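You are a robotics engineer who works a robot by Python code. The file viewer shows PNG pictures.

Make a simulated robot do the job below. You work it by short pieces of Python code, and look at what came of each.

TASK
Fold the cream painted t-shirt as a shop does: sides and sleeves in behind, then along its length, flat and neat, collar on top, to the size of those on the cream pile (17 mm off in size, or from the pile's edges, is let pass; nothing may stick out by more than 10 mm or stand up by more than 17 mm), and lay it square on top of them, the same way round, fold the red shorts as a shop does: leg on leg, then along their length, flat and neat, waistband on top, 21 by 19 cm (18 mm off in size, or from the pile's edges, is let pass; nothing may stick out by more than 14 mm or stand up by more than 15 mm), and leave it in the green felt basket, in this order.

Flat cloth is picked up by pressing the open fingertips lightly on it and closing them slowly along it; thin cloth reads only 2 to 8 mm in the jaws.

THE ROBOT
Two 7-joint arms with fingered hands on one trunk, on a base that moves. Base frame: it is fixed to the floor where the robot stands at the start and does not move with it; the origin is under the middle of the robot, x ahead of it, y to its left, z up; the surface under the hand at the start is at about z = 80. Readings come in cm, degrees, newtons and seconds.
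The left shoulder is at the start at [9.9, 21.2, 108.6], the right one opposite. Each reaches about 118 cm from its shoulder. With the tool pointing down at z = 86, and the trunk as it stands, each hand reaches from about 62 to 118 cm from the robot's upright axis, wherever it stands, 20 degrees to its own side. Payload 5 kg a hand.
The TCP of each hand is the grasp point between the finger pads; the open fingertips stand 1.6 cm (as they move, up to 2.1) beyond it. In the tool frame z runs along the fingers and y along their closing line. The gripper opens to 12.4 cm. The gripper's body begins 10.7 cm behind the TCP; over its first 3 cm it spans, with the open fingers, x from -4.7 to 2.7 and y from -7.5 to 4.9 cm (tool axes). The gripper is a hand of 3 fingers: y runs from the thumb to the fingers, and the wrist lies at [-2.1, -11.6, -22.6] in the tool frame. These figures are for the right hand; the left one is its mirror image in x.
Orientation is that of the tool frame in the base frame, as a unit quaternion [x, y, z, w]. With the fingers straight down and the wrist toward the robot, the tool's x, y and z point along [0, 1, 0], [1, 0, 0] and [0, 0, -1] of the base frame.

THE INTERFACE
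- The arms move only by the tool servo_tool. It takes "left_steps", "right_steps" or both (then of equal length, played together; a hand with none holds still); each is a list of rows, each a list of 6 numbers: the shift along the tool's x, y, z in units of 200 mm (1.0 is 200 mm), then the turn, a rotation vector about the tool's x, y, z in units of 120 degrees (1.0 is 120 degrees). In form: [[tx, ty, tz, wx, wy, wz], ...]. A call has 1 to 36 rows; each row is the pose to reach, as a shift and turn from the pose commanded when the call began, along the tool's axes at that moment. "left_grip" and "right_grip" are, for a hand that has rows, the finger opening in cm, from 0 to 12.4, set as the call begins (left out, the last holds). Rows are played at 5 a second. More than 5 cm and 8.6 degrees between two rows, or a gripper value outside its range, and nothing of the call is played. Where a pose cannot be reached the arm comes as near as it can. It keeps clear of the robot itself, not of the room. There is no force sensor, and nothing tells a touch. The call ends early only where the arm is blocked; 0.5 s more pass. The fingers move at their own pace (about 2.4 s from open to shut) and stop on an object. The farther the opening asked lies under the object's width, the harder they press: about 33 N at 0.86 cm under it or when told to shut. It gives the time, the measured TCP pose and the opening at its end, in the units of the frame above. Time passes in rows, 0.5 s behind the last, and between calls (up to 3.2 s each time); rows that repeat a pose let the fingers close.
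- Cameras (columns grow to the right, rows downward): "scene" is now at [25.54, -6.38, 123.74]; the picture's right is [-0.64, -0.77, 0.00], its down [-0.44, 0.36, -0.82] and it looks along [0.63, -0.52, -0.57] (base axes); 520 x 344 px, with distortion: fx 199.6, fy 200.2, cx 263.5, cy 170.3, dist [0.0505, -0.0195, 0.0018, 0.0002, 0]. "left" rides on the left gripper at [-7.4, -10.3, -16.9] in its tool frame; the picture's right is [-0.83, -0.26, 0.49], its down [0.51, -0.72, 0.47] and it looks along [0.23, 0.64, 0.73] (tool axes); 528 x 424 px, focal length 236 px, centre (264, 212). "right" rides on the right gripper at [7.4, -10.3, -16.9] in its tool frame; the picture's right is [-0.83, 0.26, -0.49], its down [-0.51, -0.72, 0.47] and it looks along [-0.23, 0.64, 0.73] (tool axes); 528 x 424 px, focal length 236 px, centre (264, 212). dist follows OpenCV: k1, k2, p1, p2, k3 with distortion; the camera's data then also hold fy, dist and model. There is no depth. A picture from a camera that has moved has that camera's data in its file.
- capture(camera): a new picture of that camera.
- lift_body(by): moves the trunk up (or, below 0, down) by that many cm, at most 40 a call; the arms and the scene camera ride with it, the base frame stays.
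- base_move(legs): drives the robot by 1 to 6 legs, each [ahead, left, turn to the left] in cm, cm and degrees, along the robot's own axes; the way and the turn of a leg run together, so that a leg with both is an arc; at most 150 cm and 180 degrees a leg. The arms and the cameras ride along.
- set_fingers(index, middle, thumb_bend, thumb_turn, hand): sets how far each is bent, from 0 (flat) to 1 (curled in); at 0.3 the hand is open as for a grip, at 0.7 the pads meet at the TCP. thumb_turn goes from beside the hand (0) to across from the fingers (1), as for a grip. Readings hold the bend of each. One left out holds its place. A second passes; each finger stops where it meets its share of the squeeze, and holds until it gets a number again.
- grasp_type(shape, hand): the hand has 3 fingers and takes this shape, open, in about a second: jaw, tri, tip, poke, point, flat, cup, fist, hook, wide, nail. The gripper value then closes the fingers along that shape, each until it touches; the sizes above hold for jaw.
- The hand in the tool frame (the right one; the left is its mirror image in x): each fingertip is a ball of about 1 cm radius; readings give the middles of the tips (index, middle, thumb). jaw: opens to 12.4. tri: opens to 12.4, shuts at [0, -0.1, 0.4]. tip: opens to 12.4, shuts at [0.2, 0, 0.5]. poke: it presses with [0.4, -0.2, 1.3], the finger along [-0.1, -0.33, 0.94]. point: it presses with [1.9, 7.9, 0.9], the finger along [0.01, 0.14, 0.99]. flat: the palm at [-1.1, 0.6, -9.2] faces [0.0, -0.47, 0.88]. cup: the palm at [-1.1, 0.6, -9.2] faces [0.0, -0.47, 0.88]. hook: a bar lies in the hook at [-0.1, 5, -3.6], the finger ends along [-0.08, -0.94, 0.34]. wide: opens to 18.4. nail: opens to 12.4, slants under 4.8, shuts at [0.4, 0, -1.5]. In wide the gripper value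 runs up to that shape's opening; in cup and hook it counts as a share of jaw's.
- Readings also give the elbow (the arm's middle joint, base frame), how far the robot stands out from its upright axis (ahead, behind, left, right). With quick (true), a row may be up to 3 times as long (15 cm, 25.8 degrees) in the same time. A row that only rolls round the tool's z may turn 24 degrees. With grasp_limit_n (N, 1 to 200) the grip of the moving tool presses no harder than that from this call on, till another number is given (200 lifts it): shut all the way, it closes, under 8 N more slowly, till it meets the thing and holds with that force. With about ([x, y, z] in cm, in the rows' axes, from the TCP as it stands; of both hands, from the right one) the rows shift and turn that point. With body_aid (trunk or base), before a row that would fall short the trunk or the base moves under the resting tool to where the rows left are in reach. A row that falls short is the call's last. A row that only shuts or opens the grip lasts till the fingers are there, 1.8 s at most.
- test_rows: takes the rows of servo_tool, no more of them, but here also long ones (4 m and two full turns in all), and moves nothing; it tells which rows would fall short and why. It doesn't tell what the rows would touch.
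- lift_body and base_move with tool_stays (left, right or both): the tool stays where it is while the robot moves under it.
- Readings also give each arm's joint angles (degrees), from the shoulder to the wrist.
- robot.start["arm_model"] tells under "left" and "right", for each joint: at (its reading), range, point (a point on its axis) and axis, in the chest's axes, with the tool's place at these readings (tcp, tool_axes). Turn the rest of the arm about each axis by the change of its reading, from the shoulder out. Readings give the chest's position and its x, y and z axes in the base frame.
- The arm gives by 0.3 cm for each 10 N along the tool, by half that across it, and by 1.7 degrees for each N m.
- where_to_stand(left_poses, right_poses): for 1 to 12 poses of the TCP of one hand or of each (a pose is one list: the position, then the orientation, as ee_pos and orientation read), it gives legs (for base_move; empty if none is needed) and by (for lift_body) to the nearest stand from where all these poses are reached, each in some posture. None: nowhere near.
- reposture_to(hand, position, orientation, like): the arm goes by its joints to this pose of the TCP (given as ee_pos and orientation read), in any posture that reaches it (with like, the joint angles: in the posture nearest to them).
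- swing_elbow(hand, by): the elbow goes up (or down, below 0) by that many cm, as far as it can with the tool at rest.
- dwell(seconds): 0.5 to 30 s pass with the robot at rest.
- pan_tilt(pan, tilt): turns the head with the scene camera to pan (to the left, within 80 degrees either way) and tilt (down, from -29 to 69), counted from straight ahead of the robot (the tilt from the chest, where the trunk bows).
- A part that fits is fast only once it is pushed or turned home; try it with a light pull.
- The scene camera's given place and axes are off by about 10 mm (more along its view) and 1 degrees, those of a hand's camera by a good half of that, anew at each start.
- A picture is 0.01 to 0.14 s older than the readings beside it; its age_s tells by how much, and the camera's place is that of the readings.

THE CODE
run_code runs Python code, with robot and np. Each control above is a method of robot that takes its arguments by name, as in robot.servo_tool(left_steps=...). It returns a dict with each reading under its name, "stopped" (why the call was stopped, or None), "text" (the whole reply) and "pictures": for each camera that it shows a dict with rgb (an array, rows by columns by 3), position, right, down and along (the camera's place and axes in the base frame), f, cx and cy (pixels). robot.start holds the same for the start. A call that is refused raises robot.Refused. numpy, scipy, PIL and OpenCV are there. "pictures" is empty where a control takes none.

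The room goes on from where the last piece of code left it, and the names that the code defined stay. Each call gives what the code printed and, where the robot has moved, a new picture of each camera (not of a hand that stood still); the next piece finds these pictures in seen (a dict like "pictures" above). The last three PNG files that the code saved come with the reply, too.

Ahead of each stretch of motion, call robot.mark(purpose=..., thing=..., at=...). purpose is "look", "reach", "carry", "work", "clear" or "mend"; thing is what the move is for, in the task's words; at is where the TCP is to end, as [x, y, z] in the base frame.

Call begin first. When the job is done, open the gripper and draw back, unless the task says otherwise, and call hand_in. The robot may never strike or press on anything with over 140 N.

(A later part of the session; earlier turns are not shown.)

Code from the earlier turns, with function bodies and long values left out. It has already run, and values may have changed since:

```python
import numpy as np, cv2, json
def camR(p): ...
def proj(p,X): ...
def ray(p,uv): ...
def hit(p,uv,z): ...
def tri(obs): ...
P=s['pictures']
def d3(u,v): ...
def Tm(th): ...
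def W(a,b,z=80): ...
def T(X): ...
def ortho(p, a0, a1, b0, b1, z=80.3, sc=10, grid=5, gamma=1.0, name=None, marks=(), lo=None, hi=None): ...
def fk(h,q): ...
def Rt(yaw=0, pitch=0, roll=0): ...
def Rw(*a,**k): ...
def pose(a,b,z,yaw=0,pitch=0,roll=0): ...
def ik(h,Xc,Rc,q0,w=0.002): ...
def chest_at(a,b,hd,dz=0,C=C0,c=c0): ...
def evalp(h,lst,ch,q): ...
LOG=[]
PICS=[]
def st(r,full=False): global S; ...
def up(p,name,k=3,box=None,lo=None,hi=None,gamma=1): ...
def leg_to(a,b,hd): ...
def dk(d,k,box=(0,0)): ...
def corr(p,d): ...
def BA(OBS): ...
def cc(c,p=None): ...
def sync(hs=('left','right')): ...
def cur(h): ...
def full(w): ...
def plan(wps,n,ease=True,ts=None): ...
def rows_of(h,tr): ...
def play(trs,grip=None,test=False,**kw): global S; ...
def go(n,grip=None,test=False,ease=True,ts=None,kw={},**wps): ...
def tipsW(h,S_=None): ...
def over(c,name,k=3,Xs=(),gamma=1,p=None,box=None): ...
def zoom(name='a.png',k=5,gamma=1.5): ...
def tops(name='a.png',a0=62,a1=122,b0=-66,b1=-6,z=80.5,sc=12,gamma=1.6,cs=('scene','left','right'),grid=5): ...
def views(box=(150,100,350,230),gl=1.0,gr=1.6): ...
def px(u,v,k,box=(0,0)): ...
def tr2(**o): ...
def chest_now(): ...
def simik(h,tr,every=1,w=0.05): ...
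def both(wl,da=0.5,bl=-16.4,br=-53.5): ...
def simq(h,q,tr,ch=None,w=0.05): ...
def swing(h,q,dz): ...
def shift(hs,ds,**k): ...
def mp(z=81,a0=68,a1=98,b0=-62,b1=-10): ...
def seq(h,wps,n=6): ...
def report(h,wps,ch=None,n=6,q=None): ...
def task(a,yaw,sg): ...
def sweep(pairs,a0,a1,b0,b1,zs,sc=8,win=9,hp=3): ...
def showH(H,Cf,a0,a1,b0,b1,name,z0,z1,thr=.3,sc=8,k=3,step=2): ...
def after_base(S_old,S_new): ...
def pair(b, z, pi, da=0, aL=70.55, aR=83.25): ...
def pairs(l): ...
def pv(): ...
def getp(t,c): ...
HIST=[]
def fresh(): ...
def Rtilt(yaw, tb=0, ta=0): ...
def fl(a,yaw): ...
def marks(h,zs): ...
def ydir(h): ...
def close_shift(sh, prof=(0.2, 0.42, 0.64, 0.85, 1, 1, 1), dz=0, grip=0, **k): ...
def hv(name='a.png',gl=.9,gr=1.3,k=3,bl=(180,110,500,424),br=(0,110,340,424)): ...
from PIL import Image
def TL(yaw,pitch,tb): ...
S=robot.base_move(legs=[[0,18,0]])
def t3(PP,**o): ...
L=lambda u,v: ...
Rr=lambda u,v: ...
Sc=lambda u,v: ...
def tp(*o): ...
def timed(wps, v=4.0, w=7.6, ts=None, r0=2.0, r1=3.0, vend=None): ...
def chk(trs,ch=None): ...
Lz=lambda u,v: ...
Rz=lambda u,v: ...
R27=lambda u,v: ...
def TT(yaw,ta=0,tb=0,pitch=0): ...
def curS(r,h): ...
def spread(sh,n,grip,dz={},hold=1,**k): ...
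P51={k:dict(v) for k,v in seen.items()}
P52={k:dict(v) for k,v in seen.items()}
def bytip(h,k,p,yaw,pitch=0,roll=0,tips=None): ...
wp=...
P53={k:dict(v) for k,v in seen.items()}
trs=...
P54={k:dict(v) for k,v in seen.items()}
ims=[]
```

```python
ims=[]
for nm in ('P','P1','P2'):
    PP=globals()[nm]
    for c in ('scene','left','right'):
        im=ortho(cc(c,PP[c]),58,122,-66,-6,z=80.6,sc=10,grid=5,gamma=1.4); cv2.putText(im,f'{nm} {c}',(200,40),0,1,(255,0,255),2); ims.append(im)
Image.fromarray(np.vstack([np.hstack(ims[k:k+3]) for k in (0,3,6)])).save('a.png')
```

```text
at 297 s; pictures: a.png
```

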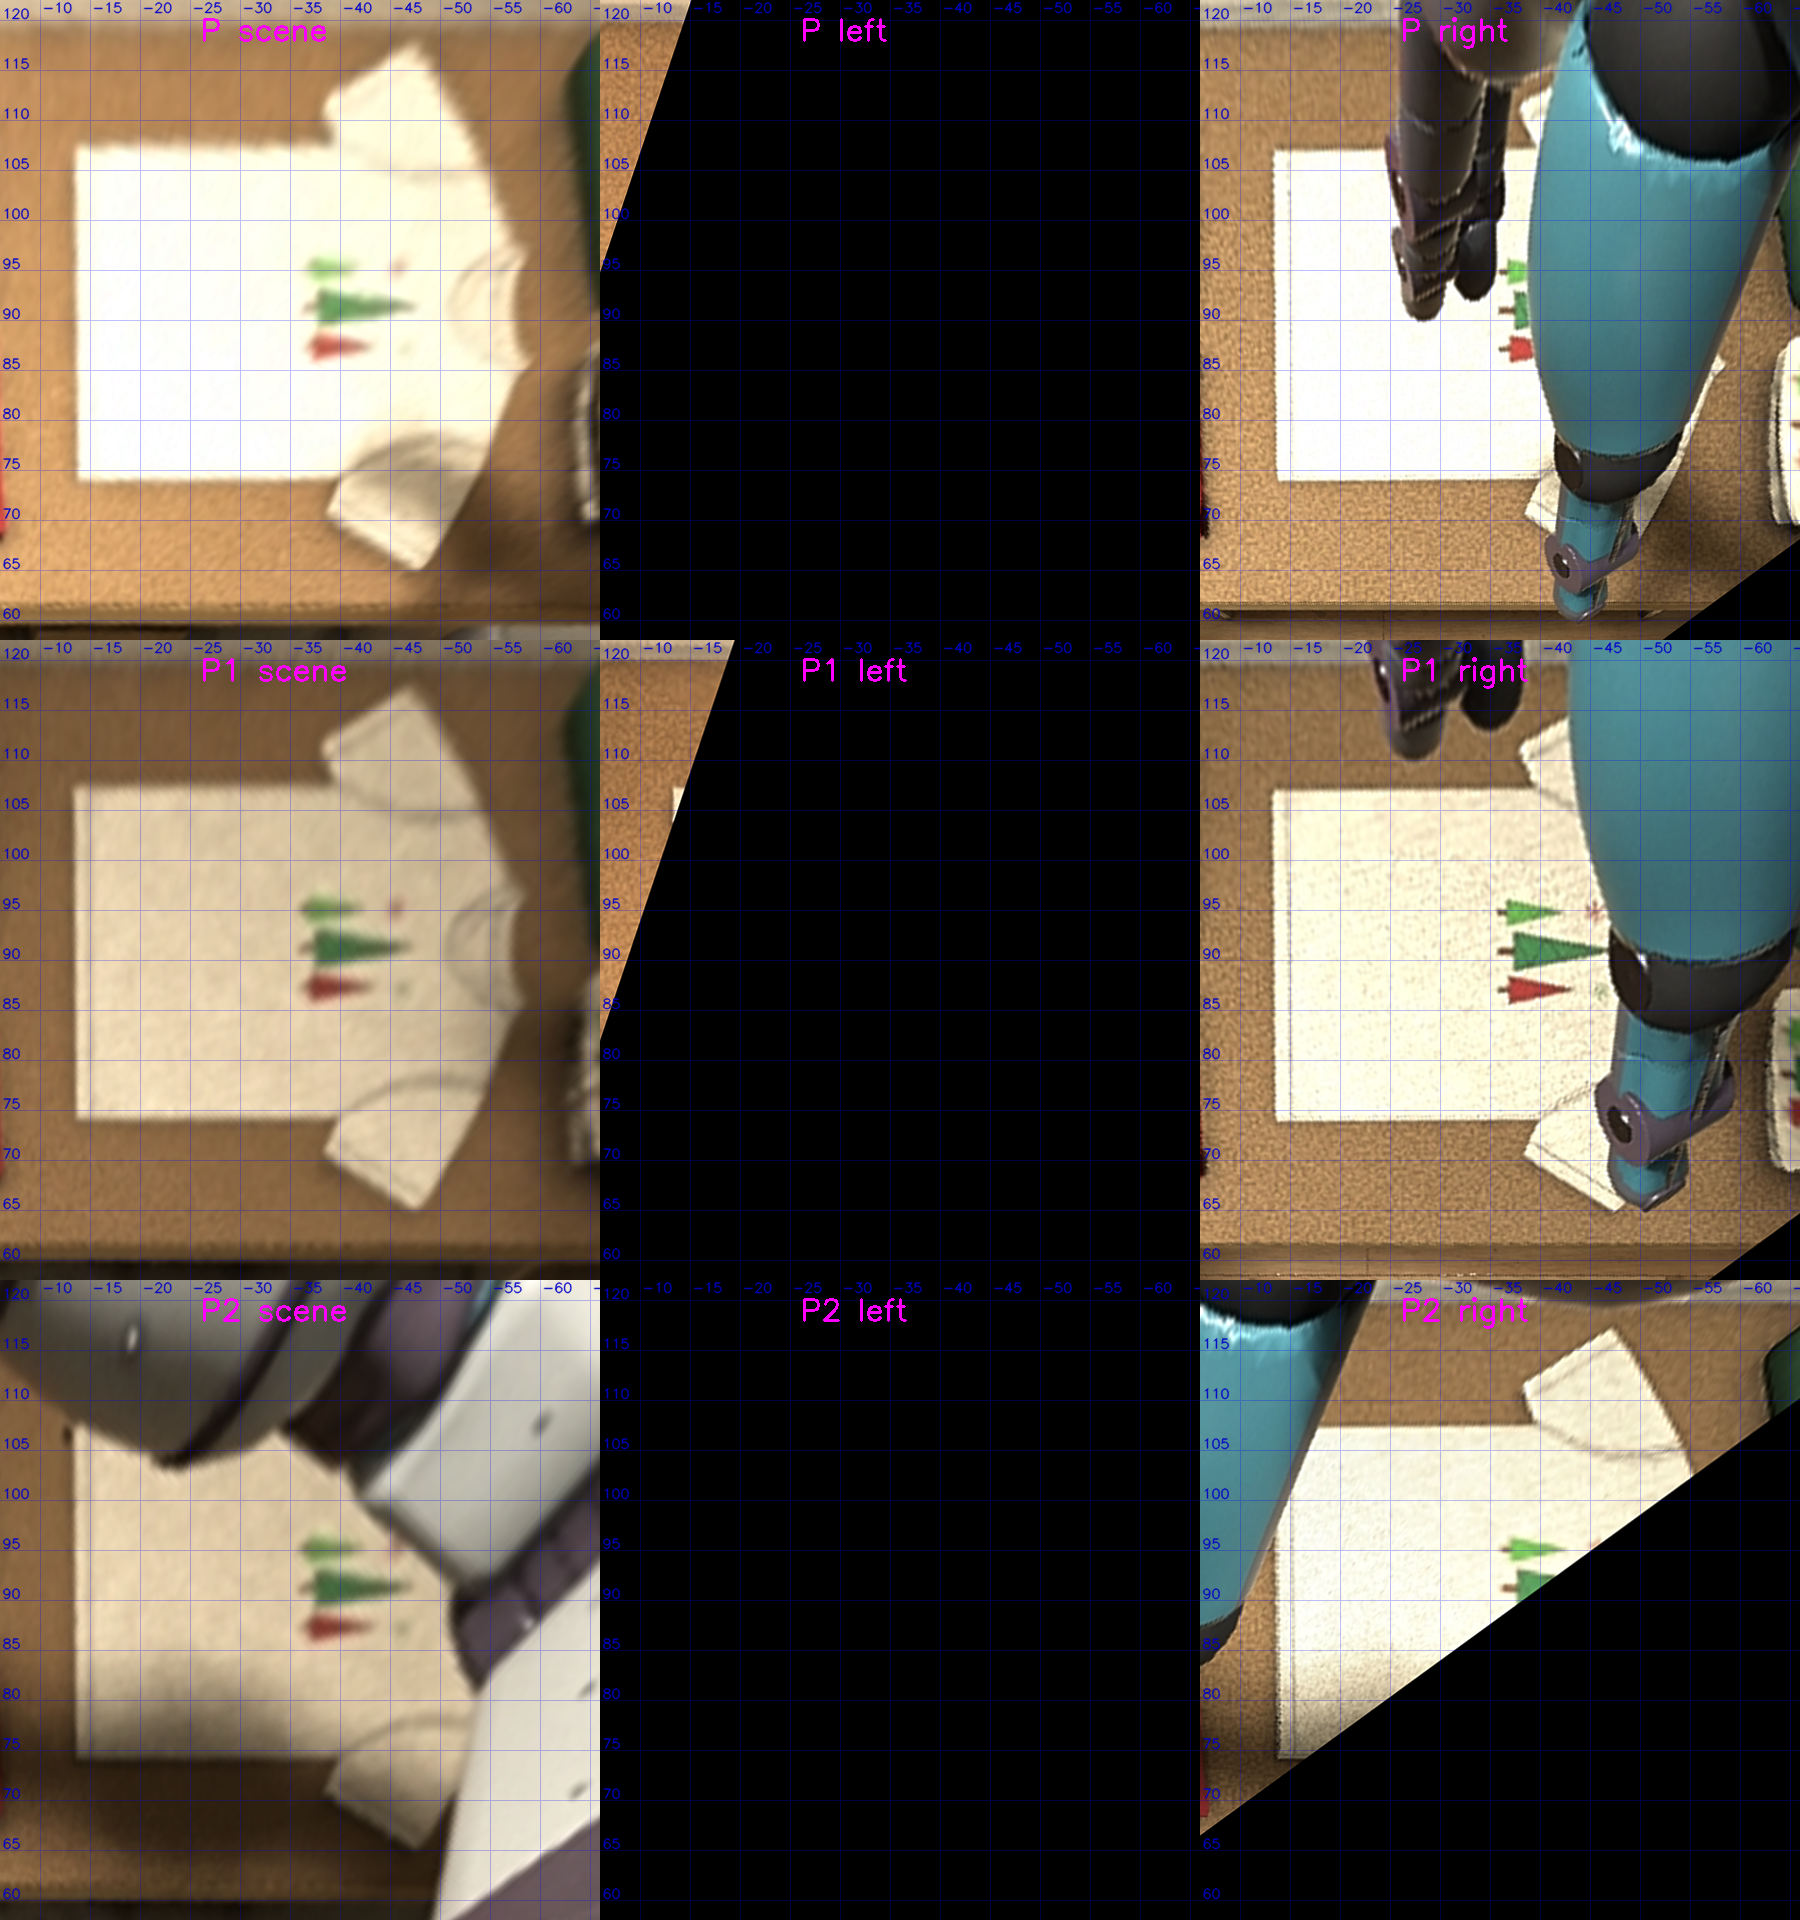

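```python
print([round(h[0],1) for h in HIST])
def H(t): return min(HIST,key=lambda h:abs(h[0]-t))[1]
ims=[]
for t,c in ((160.1,'scene'),(169.5,'scene'),(169.5,'right'),(209.1,'scene'),(222.2,'scene'),(222.2,'right')):
    im=ortho(cc(c,H(t)[c]),62,108,-62,-8,z=80.8,sc=12,grid=4,gamma=1.8); cv2.putText(im,f'{t} {c}',(200,50),0,1,(255,0,255),2); ims.append(im)
Image.fromarray(np.vstack([np.hstack(ims[k:k+3]) for k in (0,3)])).save('a.png')
Image.fromarray(np.vstack([over('scene',None,16,gamma=1.8,p=PP['scene'],box=(205,158,325,205)) for PP in (P51,P53)])).save('b.png')
Image.fromarray(over('right',None,14,gamma=2.0,p=P52['right'],box=(240,90,340,220))).save('c.png')
```

```text
[125.9, 129.4, 129.4, 129.4, 129.4, 142.7, 146.1, 148.5, 148.5, 152.6, 152.6, 155.1, 157.6, 160.1, 160.1, 164.2, 167.4, 169.5, 169.5, 172.3, 175.9, 180.7, 180.7, 185.5, 188.5, 191.7, 194.0, 198.1, 200.4, 203.8, 206.0, 209.1, 209.1, 211.4, 214.8, 218.6, 222.2, 224.2, 226.5, 231.7, 233.8, 235.5, 239.8, 241.8, 245.0, 251.2, 255.7, 259.9, 259.9, 259.9, 264.2, 266.5, 269.8, 273.5, 276.6, 278.5, 282.1, 285.0, 289.4, 293.0, 296.7]
at 297 s; pictures: a.png, b.png, c.png
```

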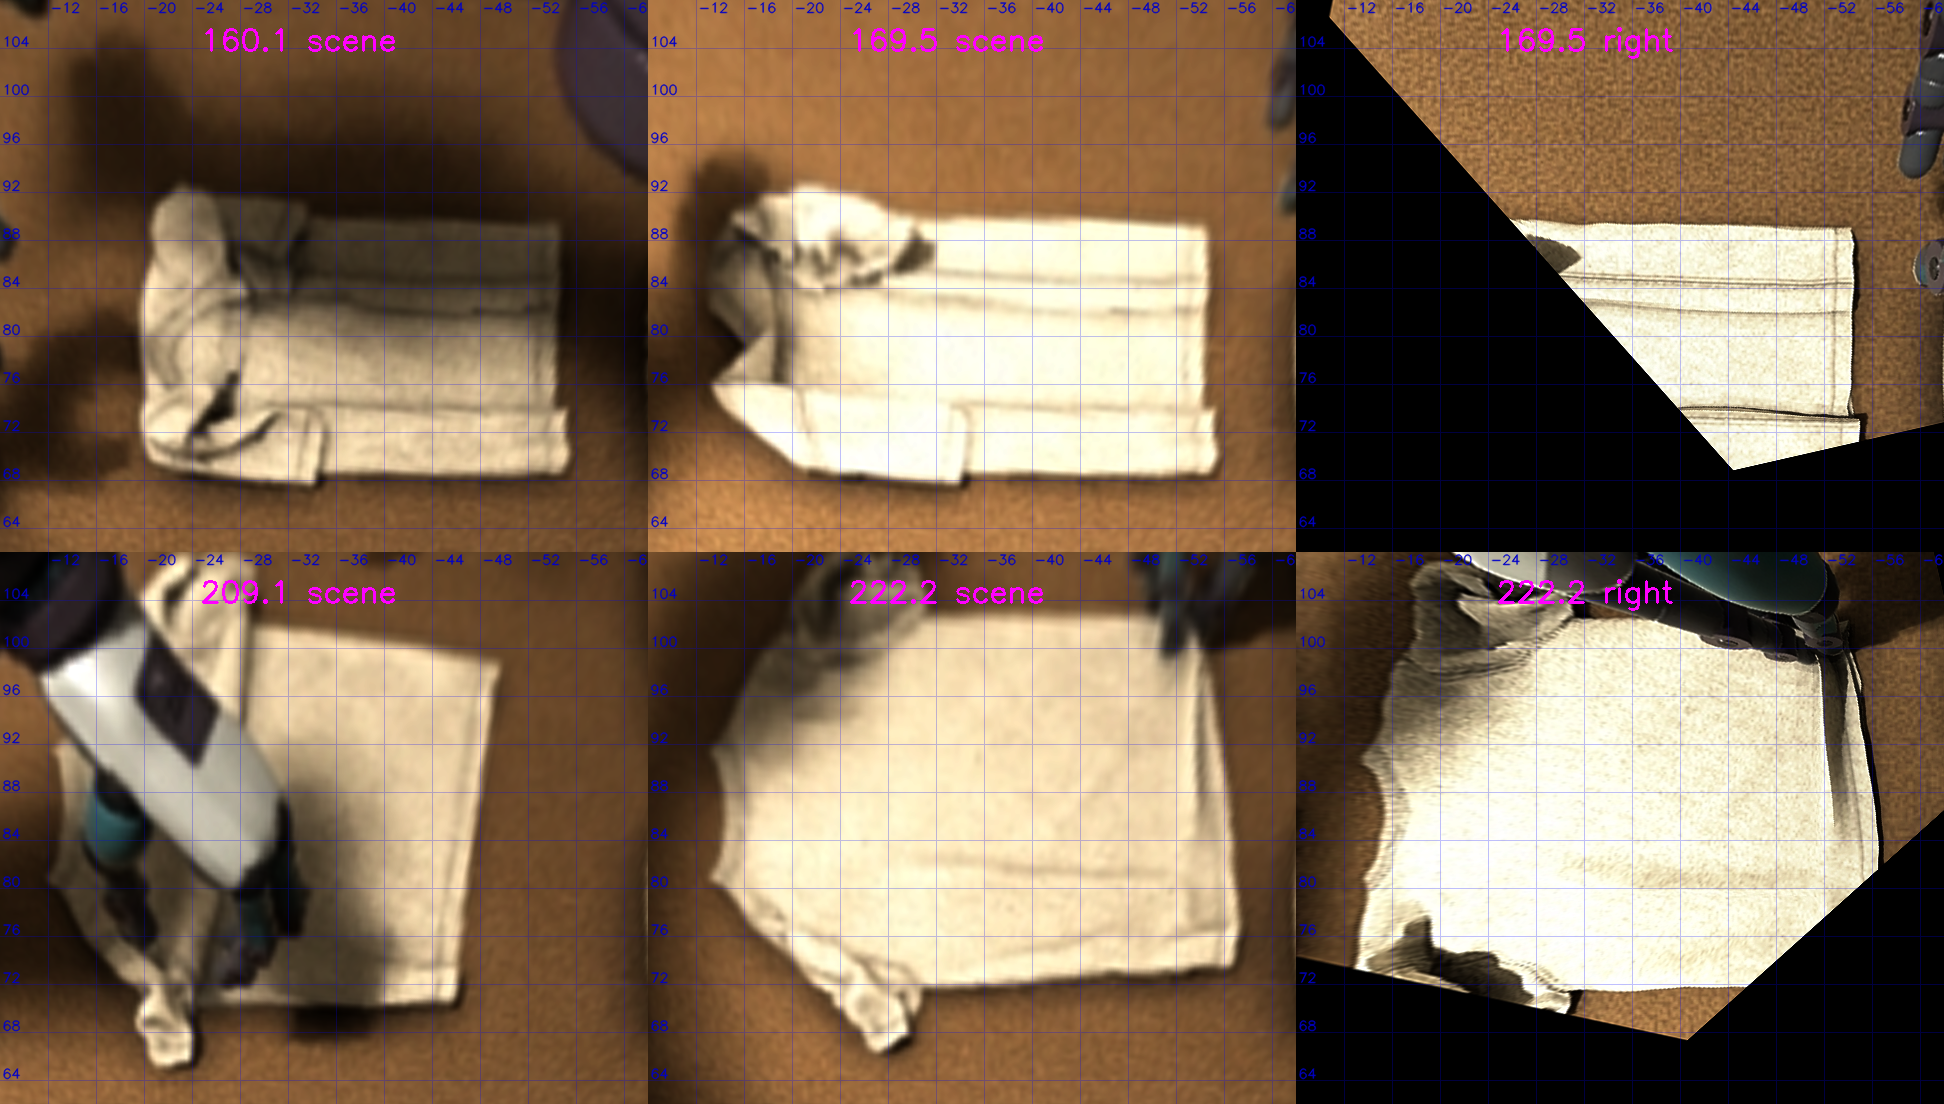

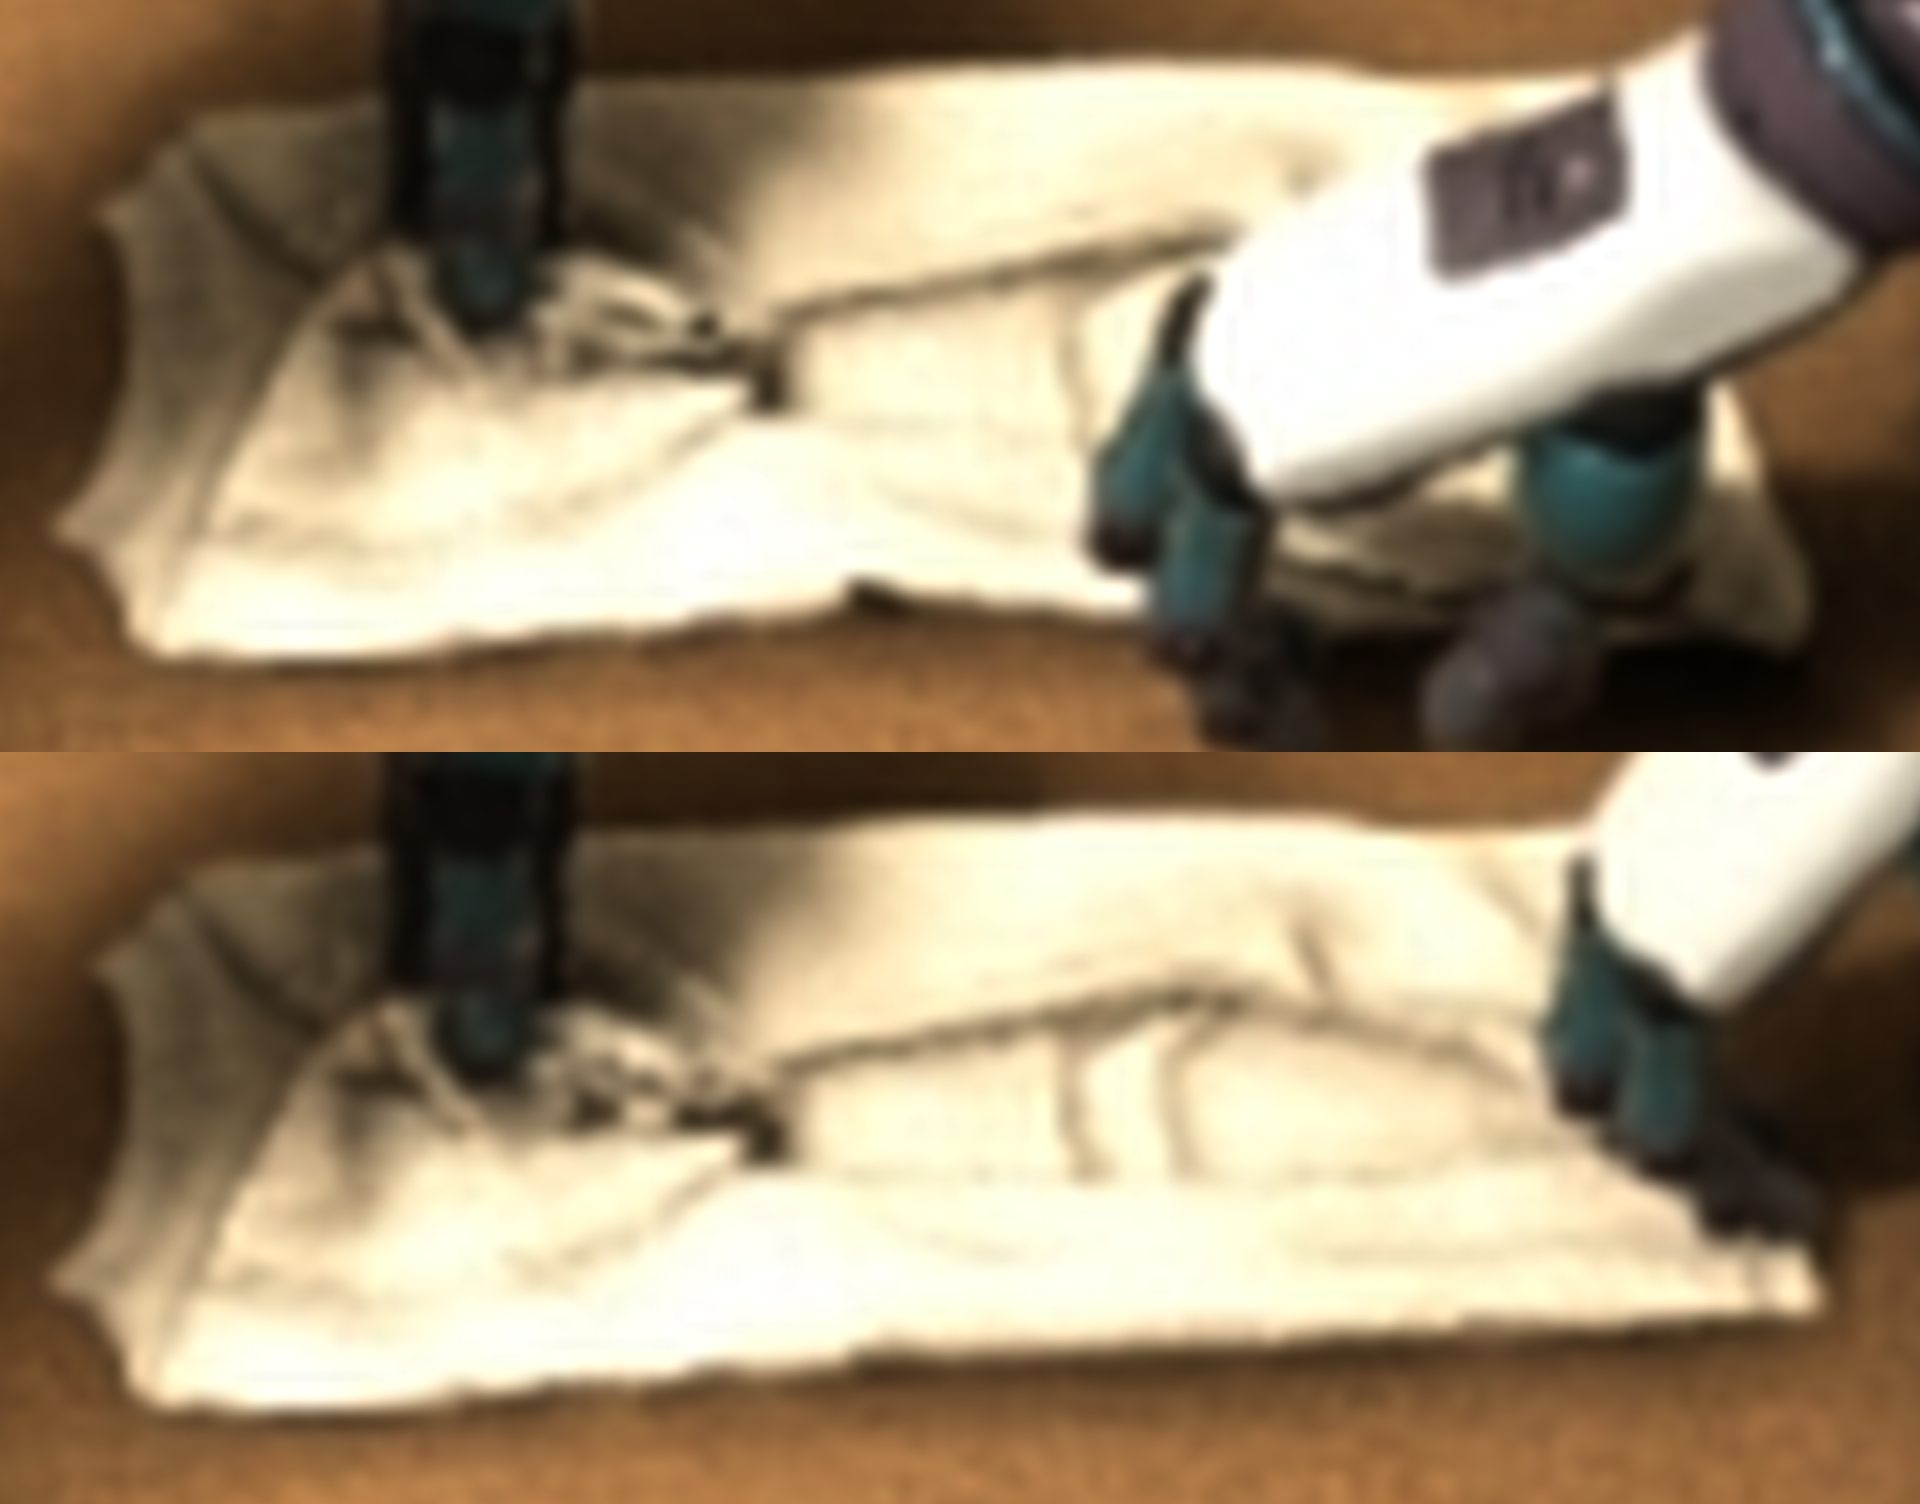

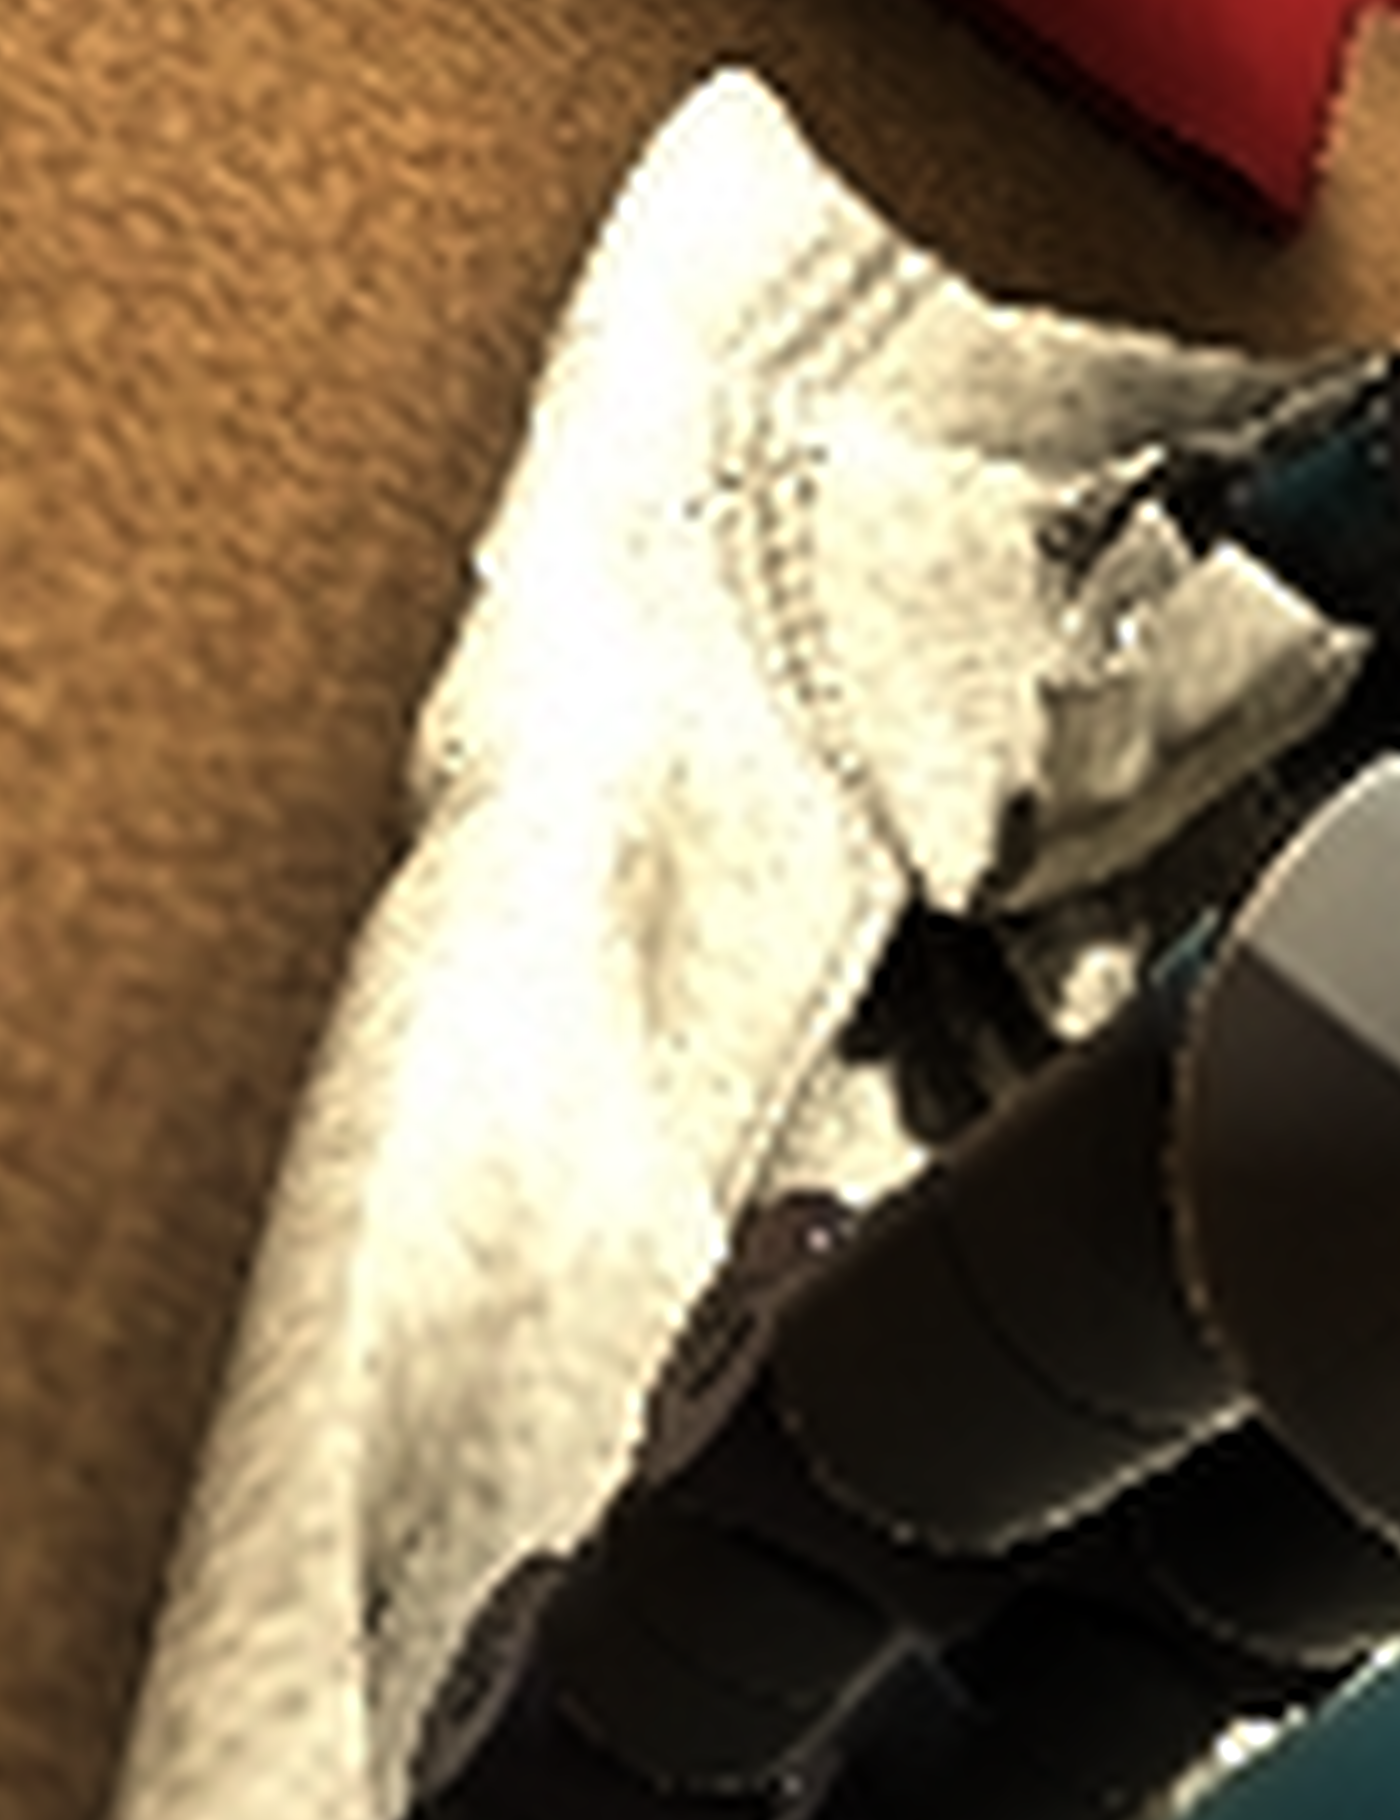

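```python
def tipsmodel(h,w):
    y=1.0+w/2; s=1 if h=='right' else -1
    return [[.85*s,y,.48],[-1.57*s,y,.48],[0,-y-.05,.35]]
Tp=(80.3,-21.6,81.4)
p0=bytip('left','t',Tp,-14,10.5,tips=tipsmodel('left',4))
up_=lambda p,dz:(p[0],p[1],p[2]+dz)+tuple(p[3:])
trs=timed({'left':[up_(p0,4.5),up_(p0,1.6),up_(p0,0)],'right':[(80.1,-47.2,86.5,90,1,0),(80.1,-47.3,83.5,90,1,0),(80.1,-47.3,81.72,90,1,0)]},v=1.8,vend=0.6,ts=[.5,.8,1])
chk(trs)
robot.mark(purpose='reach',thing='cream painted t-shirt',at=[float(x) for x in W(*p0[:3])])
play(trs,grip={'left':4,'right':10})
rows=[]
for i in range(8):
    w=min(11.6,4+1.05*(i+1)); d=w+2.05; zf=np.interp(d,[6,10.5,13.6],[82.5,82.45,81.65])
    rows.append(bytip('left','t',Tp,-14,np.degrees(np.arcsin((zf-81.27)/d)),tips=tipsmodel('left',w)))
robot.mark(purpose='work',thing='cream painted t-shirt',at=[float(x) for x in W(*rows[-1][:3])])
play({'left':np.array(rows)},grip=11.6)
fresh(); P55={k:dict(v) for k,v in seen.items()}
ims=[ortho(cc(c,P55[c]),68,100,-62,-8,z=81.0,sc=18,grid=2,gamma=g) for c,g in (('scene',1.5),('left',1.5),('right',1.8))]
Image.fromarray(np.vstack(ims)).save('a.png')
```

```text
left 10 rows; maxstep 8.0 |q6|min 50.0 err 0.1 marg 25.0 end [ 111.   39. -122.  110.   18.  -50.   97.] elb [ 56.  19. 125.]
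right 10 rows; maxstep 1.0 |q6|min 65.0 err 0.0 marg 46.0 end [ 75.  47. -64.  90.  97. -65. -60.] elb [ 46. -84. 108.]
t 299.2 stopped None wall 17s ["left joints allow a turn about the tool's z of", "right joints allow a turn about the tool's z of"]
  left [ 83.18 -22.13  82.4 ] err [0.03 0.18 0.1 ] rot [ 0.1  0.  -0.2] w 3.98 tipz [82.41 82.44 81.44] tips [[-0.94, 2.89, 0.52], [1.52, 3.0, 0.51], [0.02, -3.06, 0.42]] elb [ 56.  19. 126.] q [ 112.   39. -123.  110.   18.  -50.   98.]
  right [ 80.26 -47.44  81.99] err [ 0.16 -0.14  0.27] rot [ 0.2 -0.5  0. ] w 9.7 tipz [81.43 81.64 81.4 ] tips [[0.85, 5.44, 0.63], [-1.62, 5.62, 0.44], [0.02, -5.39, 0.51]] elb [ 46. -84. 109.] q [ 75.  47. -64.  90.  97. -65. -60.]
t 301.4 stopped None wall 37s ["left joints allow a turn about the tool's z of"]
  left [ 86.89 -23.21  81.93] err [-0.04  0.05 -0.01] rot [-0.1  0.1  0.1] w 11.43 tipz [81.61 81.57 81.47] tips [[-0.92, 6.59, 0.51], [1.54, 6.65, 0.56], [-0.08, -6.88, 0.26]] elb [ 59.  15. 128.] q [ 114.   33. -123.  101.   38.  -44.   85.]
at 302 s; pictures: scene, right, left, a.png
```

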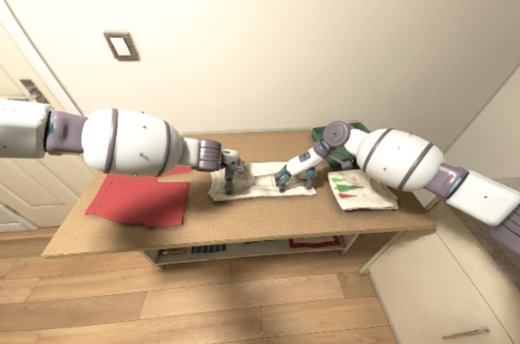

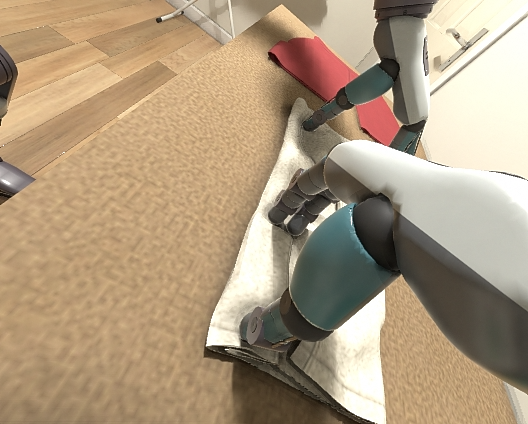

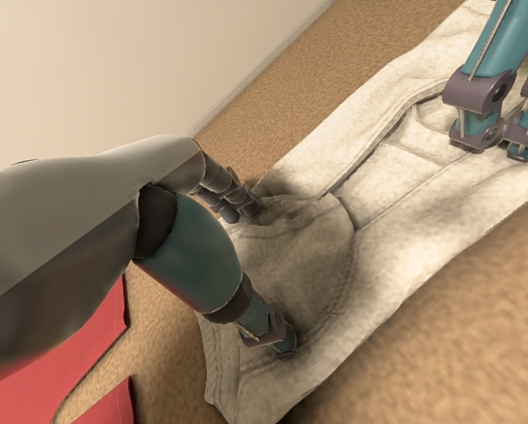

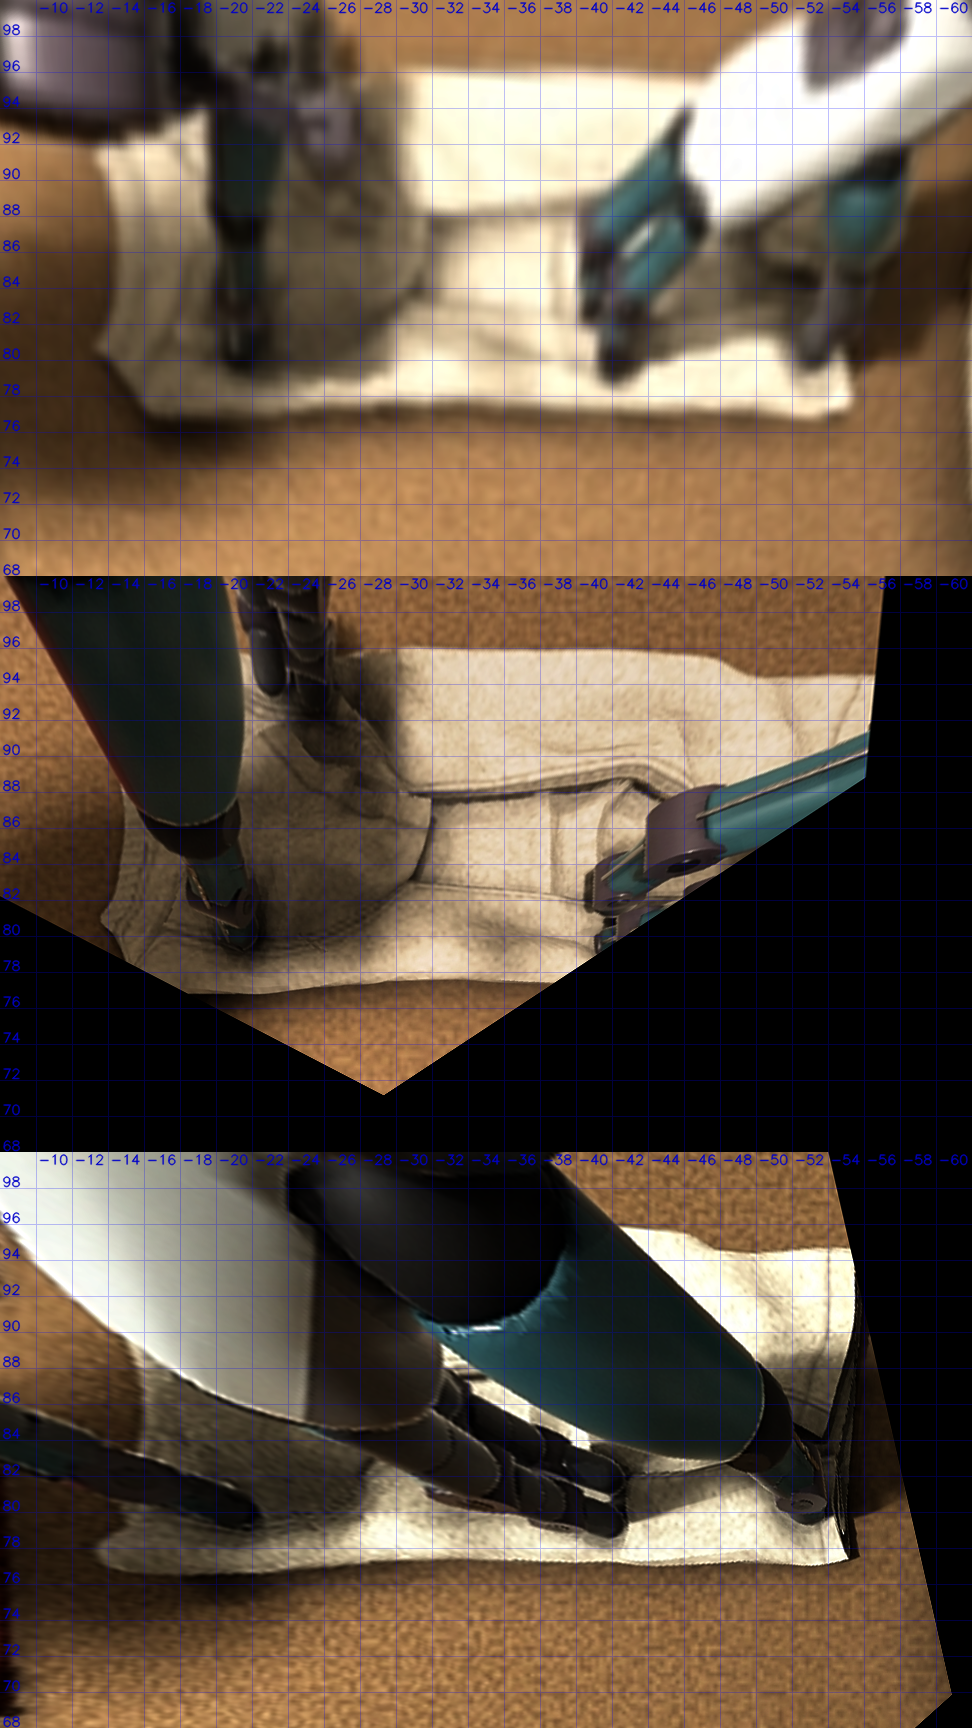

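```python
cl,cr=cur('left'),cur('right')
trs=timed({'left':[cl+full((-1.2,.1,-.08)),cl+full((-5,.4,-.08)),cl+full((-9.0,.6,-.08))],'right':[cr+full((-1.3,-.3,0)),cr+full((-5.2,-1.0,0)),cr+full((-9.3,-1.5,0))]},v=1.0,vend=0.5,ts=[.14,.56,1])
chk(trs)
robot.mark(purpose='carry',thing='cream painted t-shirt',at=[float(x) for x in W(*trs['right'][-1][:3])])
play(trs)
fresh(); P56={k:dict(v) for k,v in seen.items()}
ims=[ortho(cc(c,P56[c]),62,94,-70,-8,z=81.0,sc=18,grid=2,gamma=g) for c,g in (('scene',1.5),('left',1.5),('right',1.8))]
Image.fromarray(np.vstack(ims)).save('a.png')
```

```text
left 13 rows; maxstep 1.0 |q6|min 44.0 err 0.0 marg 24.0 end [ 112.   39. -122.  114.   30.  -52.   91.] elb [ 56.  19. 126.]
right 13 rows; maxstep 2.0 |q6|min 60.0 err 0.0 marg 39.0 end [ 69.  57. -64. 105.  96. -60. -56.] elb [ 39. -89. 110.]
t 304.9 stopped None wall 60s ["left joints allow a turn about the tool's z of", "right joints allow a turn about the tool's z of"]
  left [ 77.97 -22.51  81.99] err [0.04 0.15 0.13] rot [0.2 0.1 0.1] w 10.85 tipz [81.58 81.65 81.44] tips [[-0.88, 6.16, 0.56], [1.55, 6.31, 0.5], [-0.03, -6.5, 0.39]] elb [ 56.  19. 127.] q [ 113.   39. -123.  114.   30.  -52.   91.]
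  right [ 70.94 -48.96  81.79] err [ 0.14 -0.16  0.07] rot [ 0.2 -0.1 -0.1] w 9.05 tipz [81.34 81.33 81.28] tips [[0.73, 5.48, 0.53], [-1.57, 5.38, 0.54], [-0.14, -5.49, 0.43]] elb [ 39. -89. 110.] q [ 70.  57. -64. 105.  96. -60. -55.]
at 305 s; pictures: scene, right, left, a.png
```

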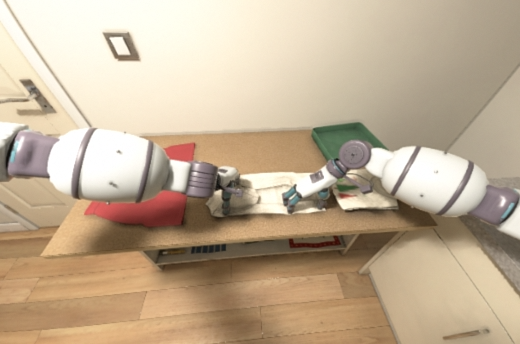

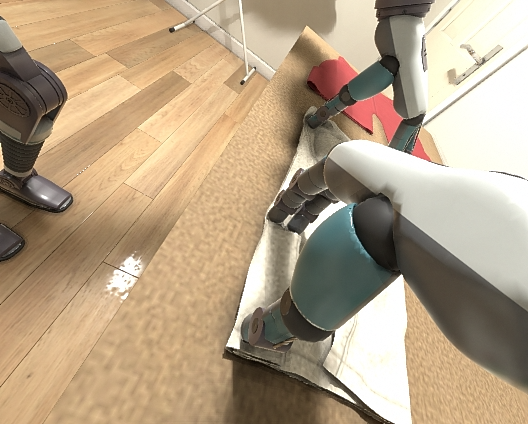

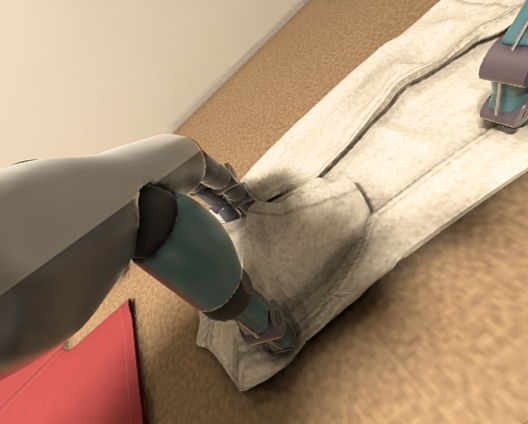

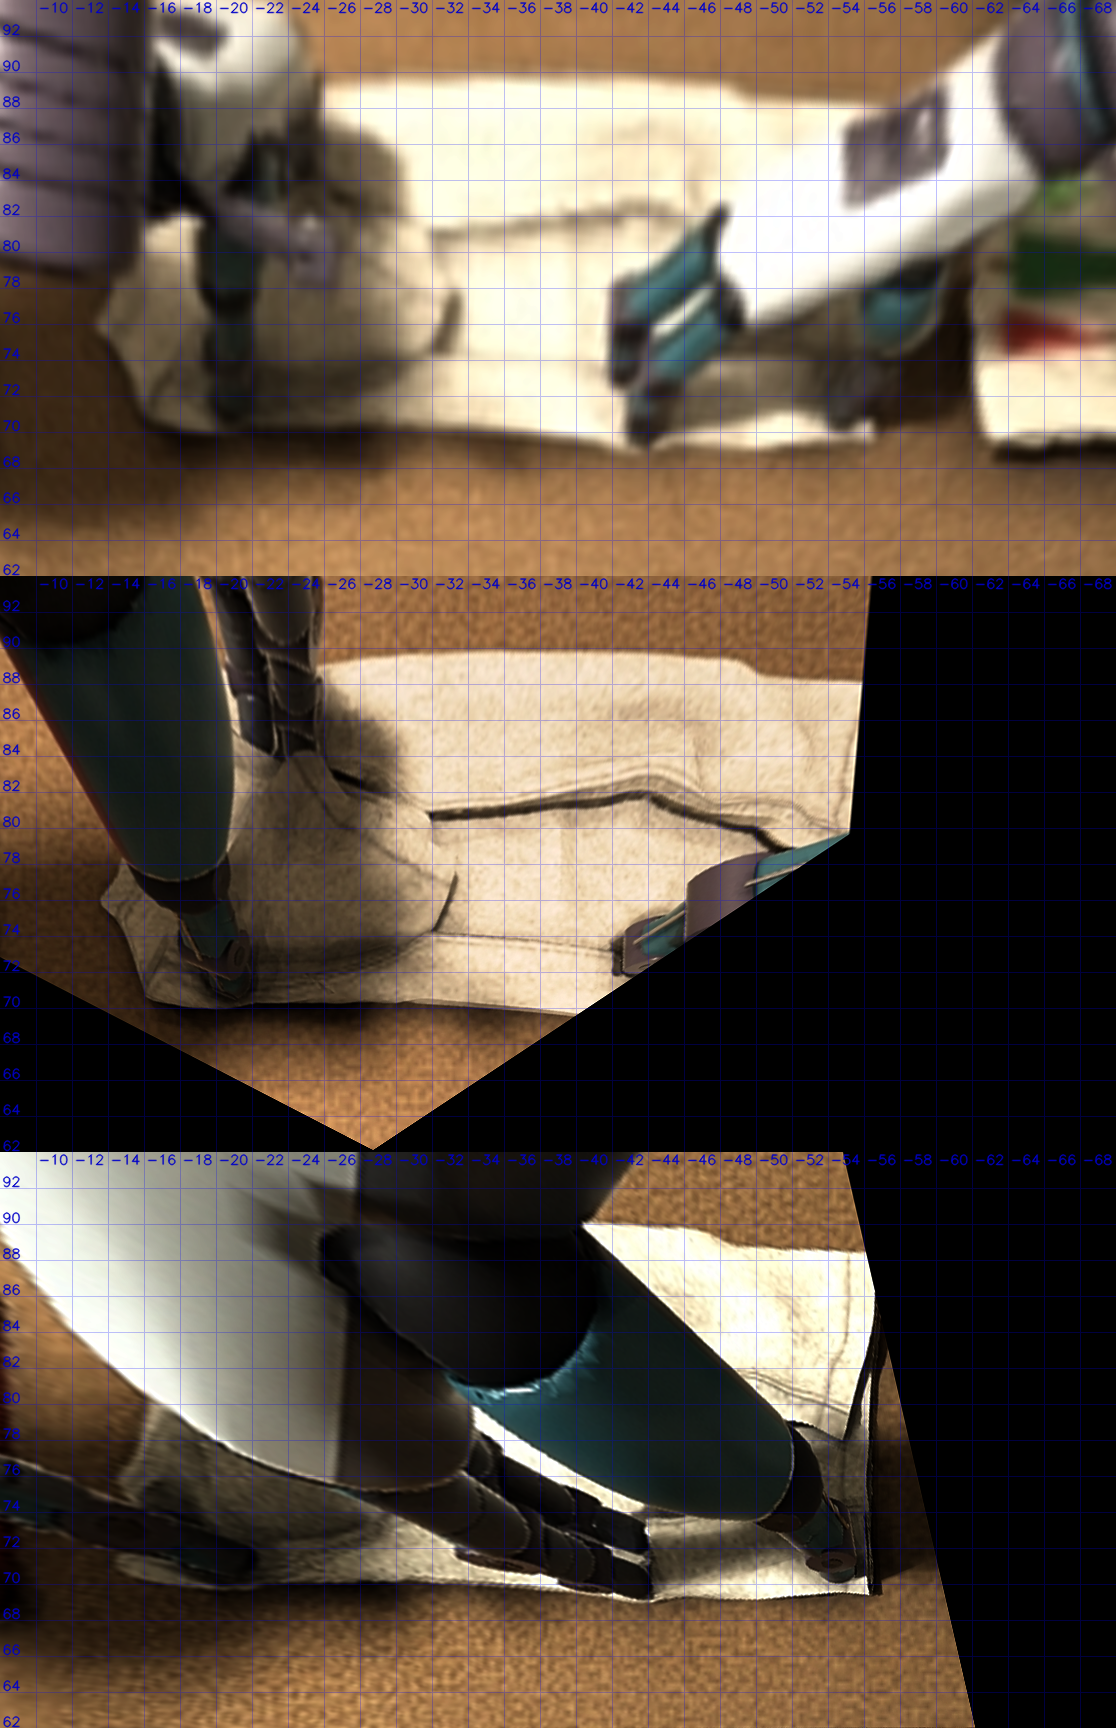

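```python
Image.fromarray(over('left',None,6,gamma=1.1,box=(180,90,500,400))).save('a.png')
Image.fromarray(over('right',None,9,gamma=1.1,box=(210,280,420,424))).save('b.png')
```

```text
at 305 s; pictures: a.png, b.png
```

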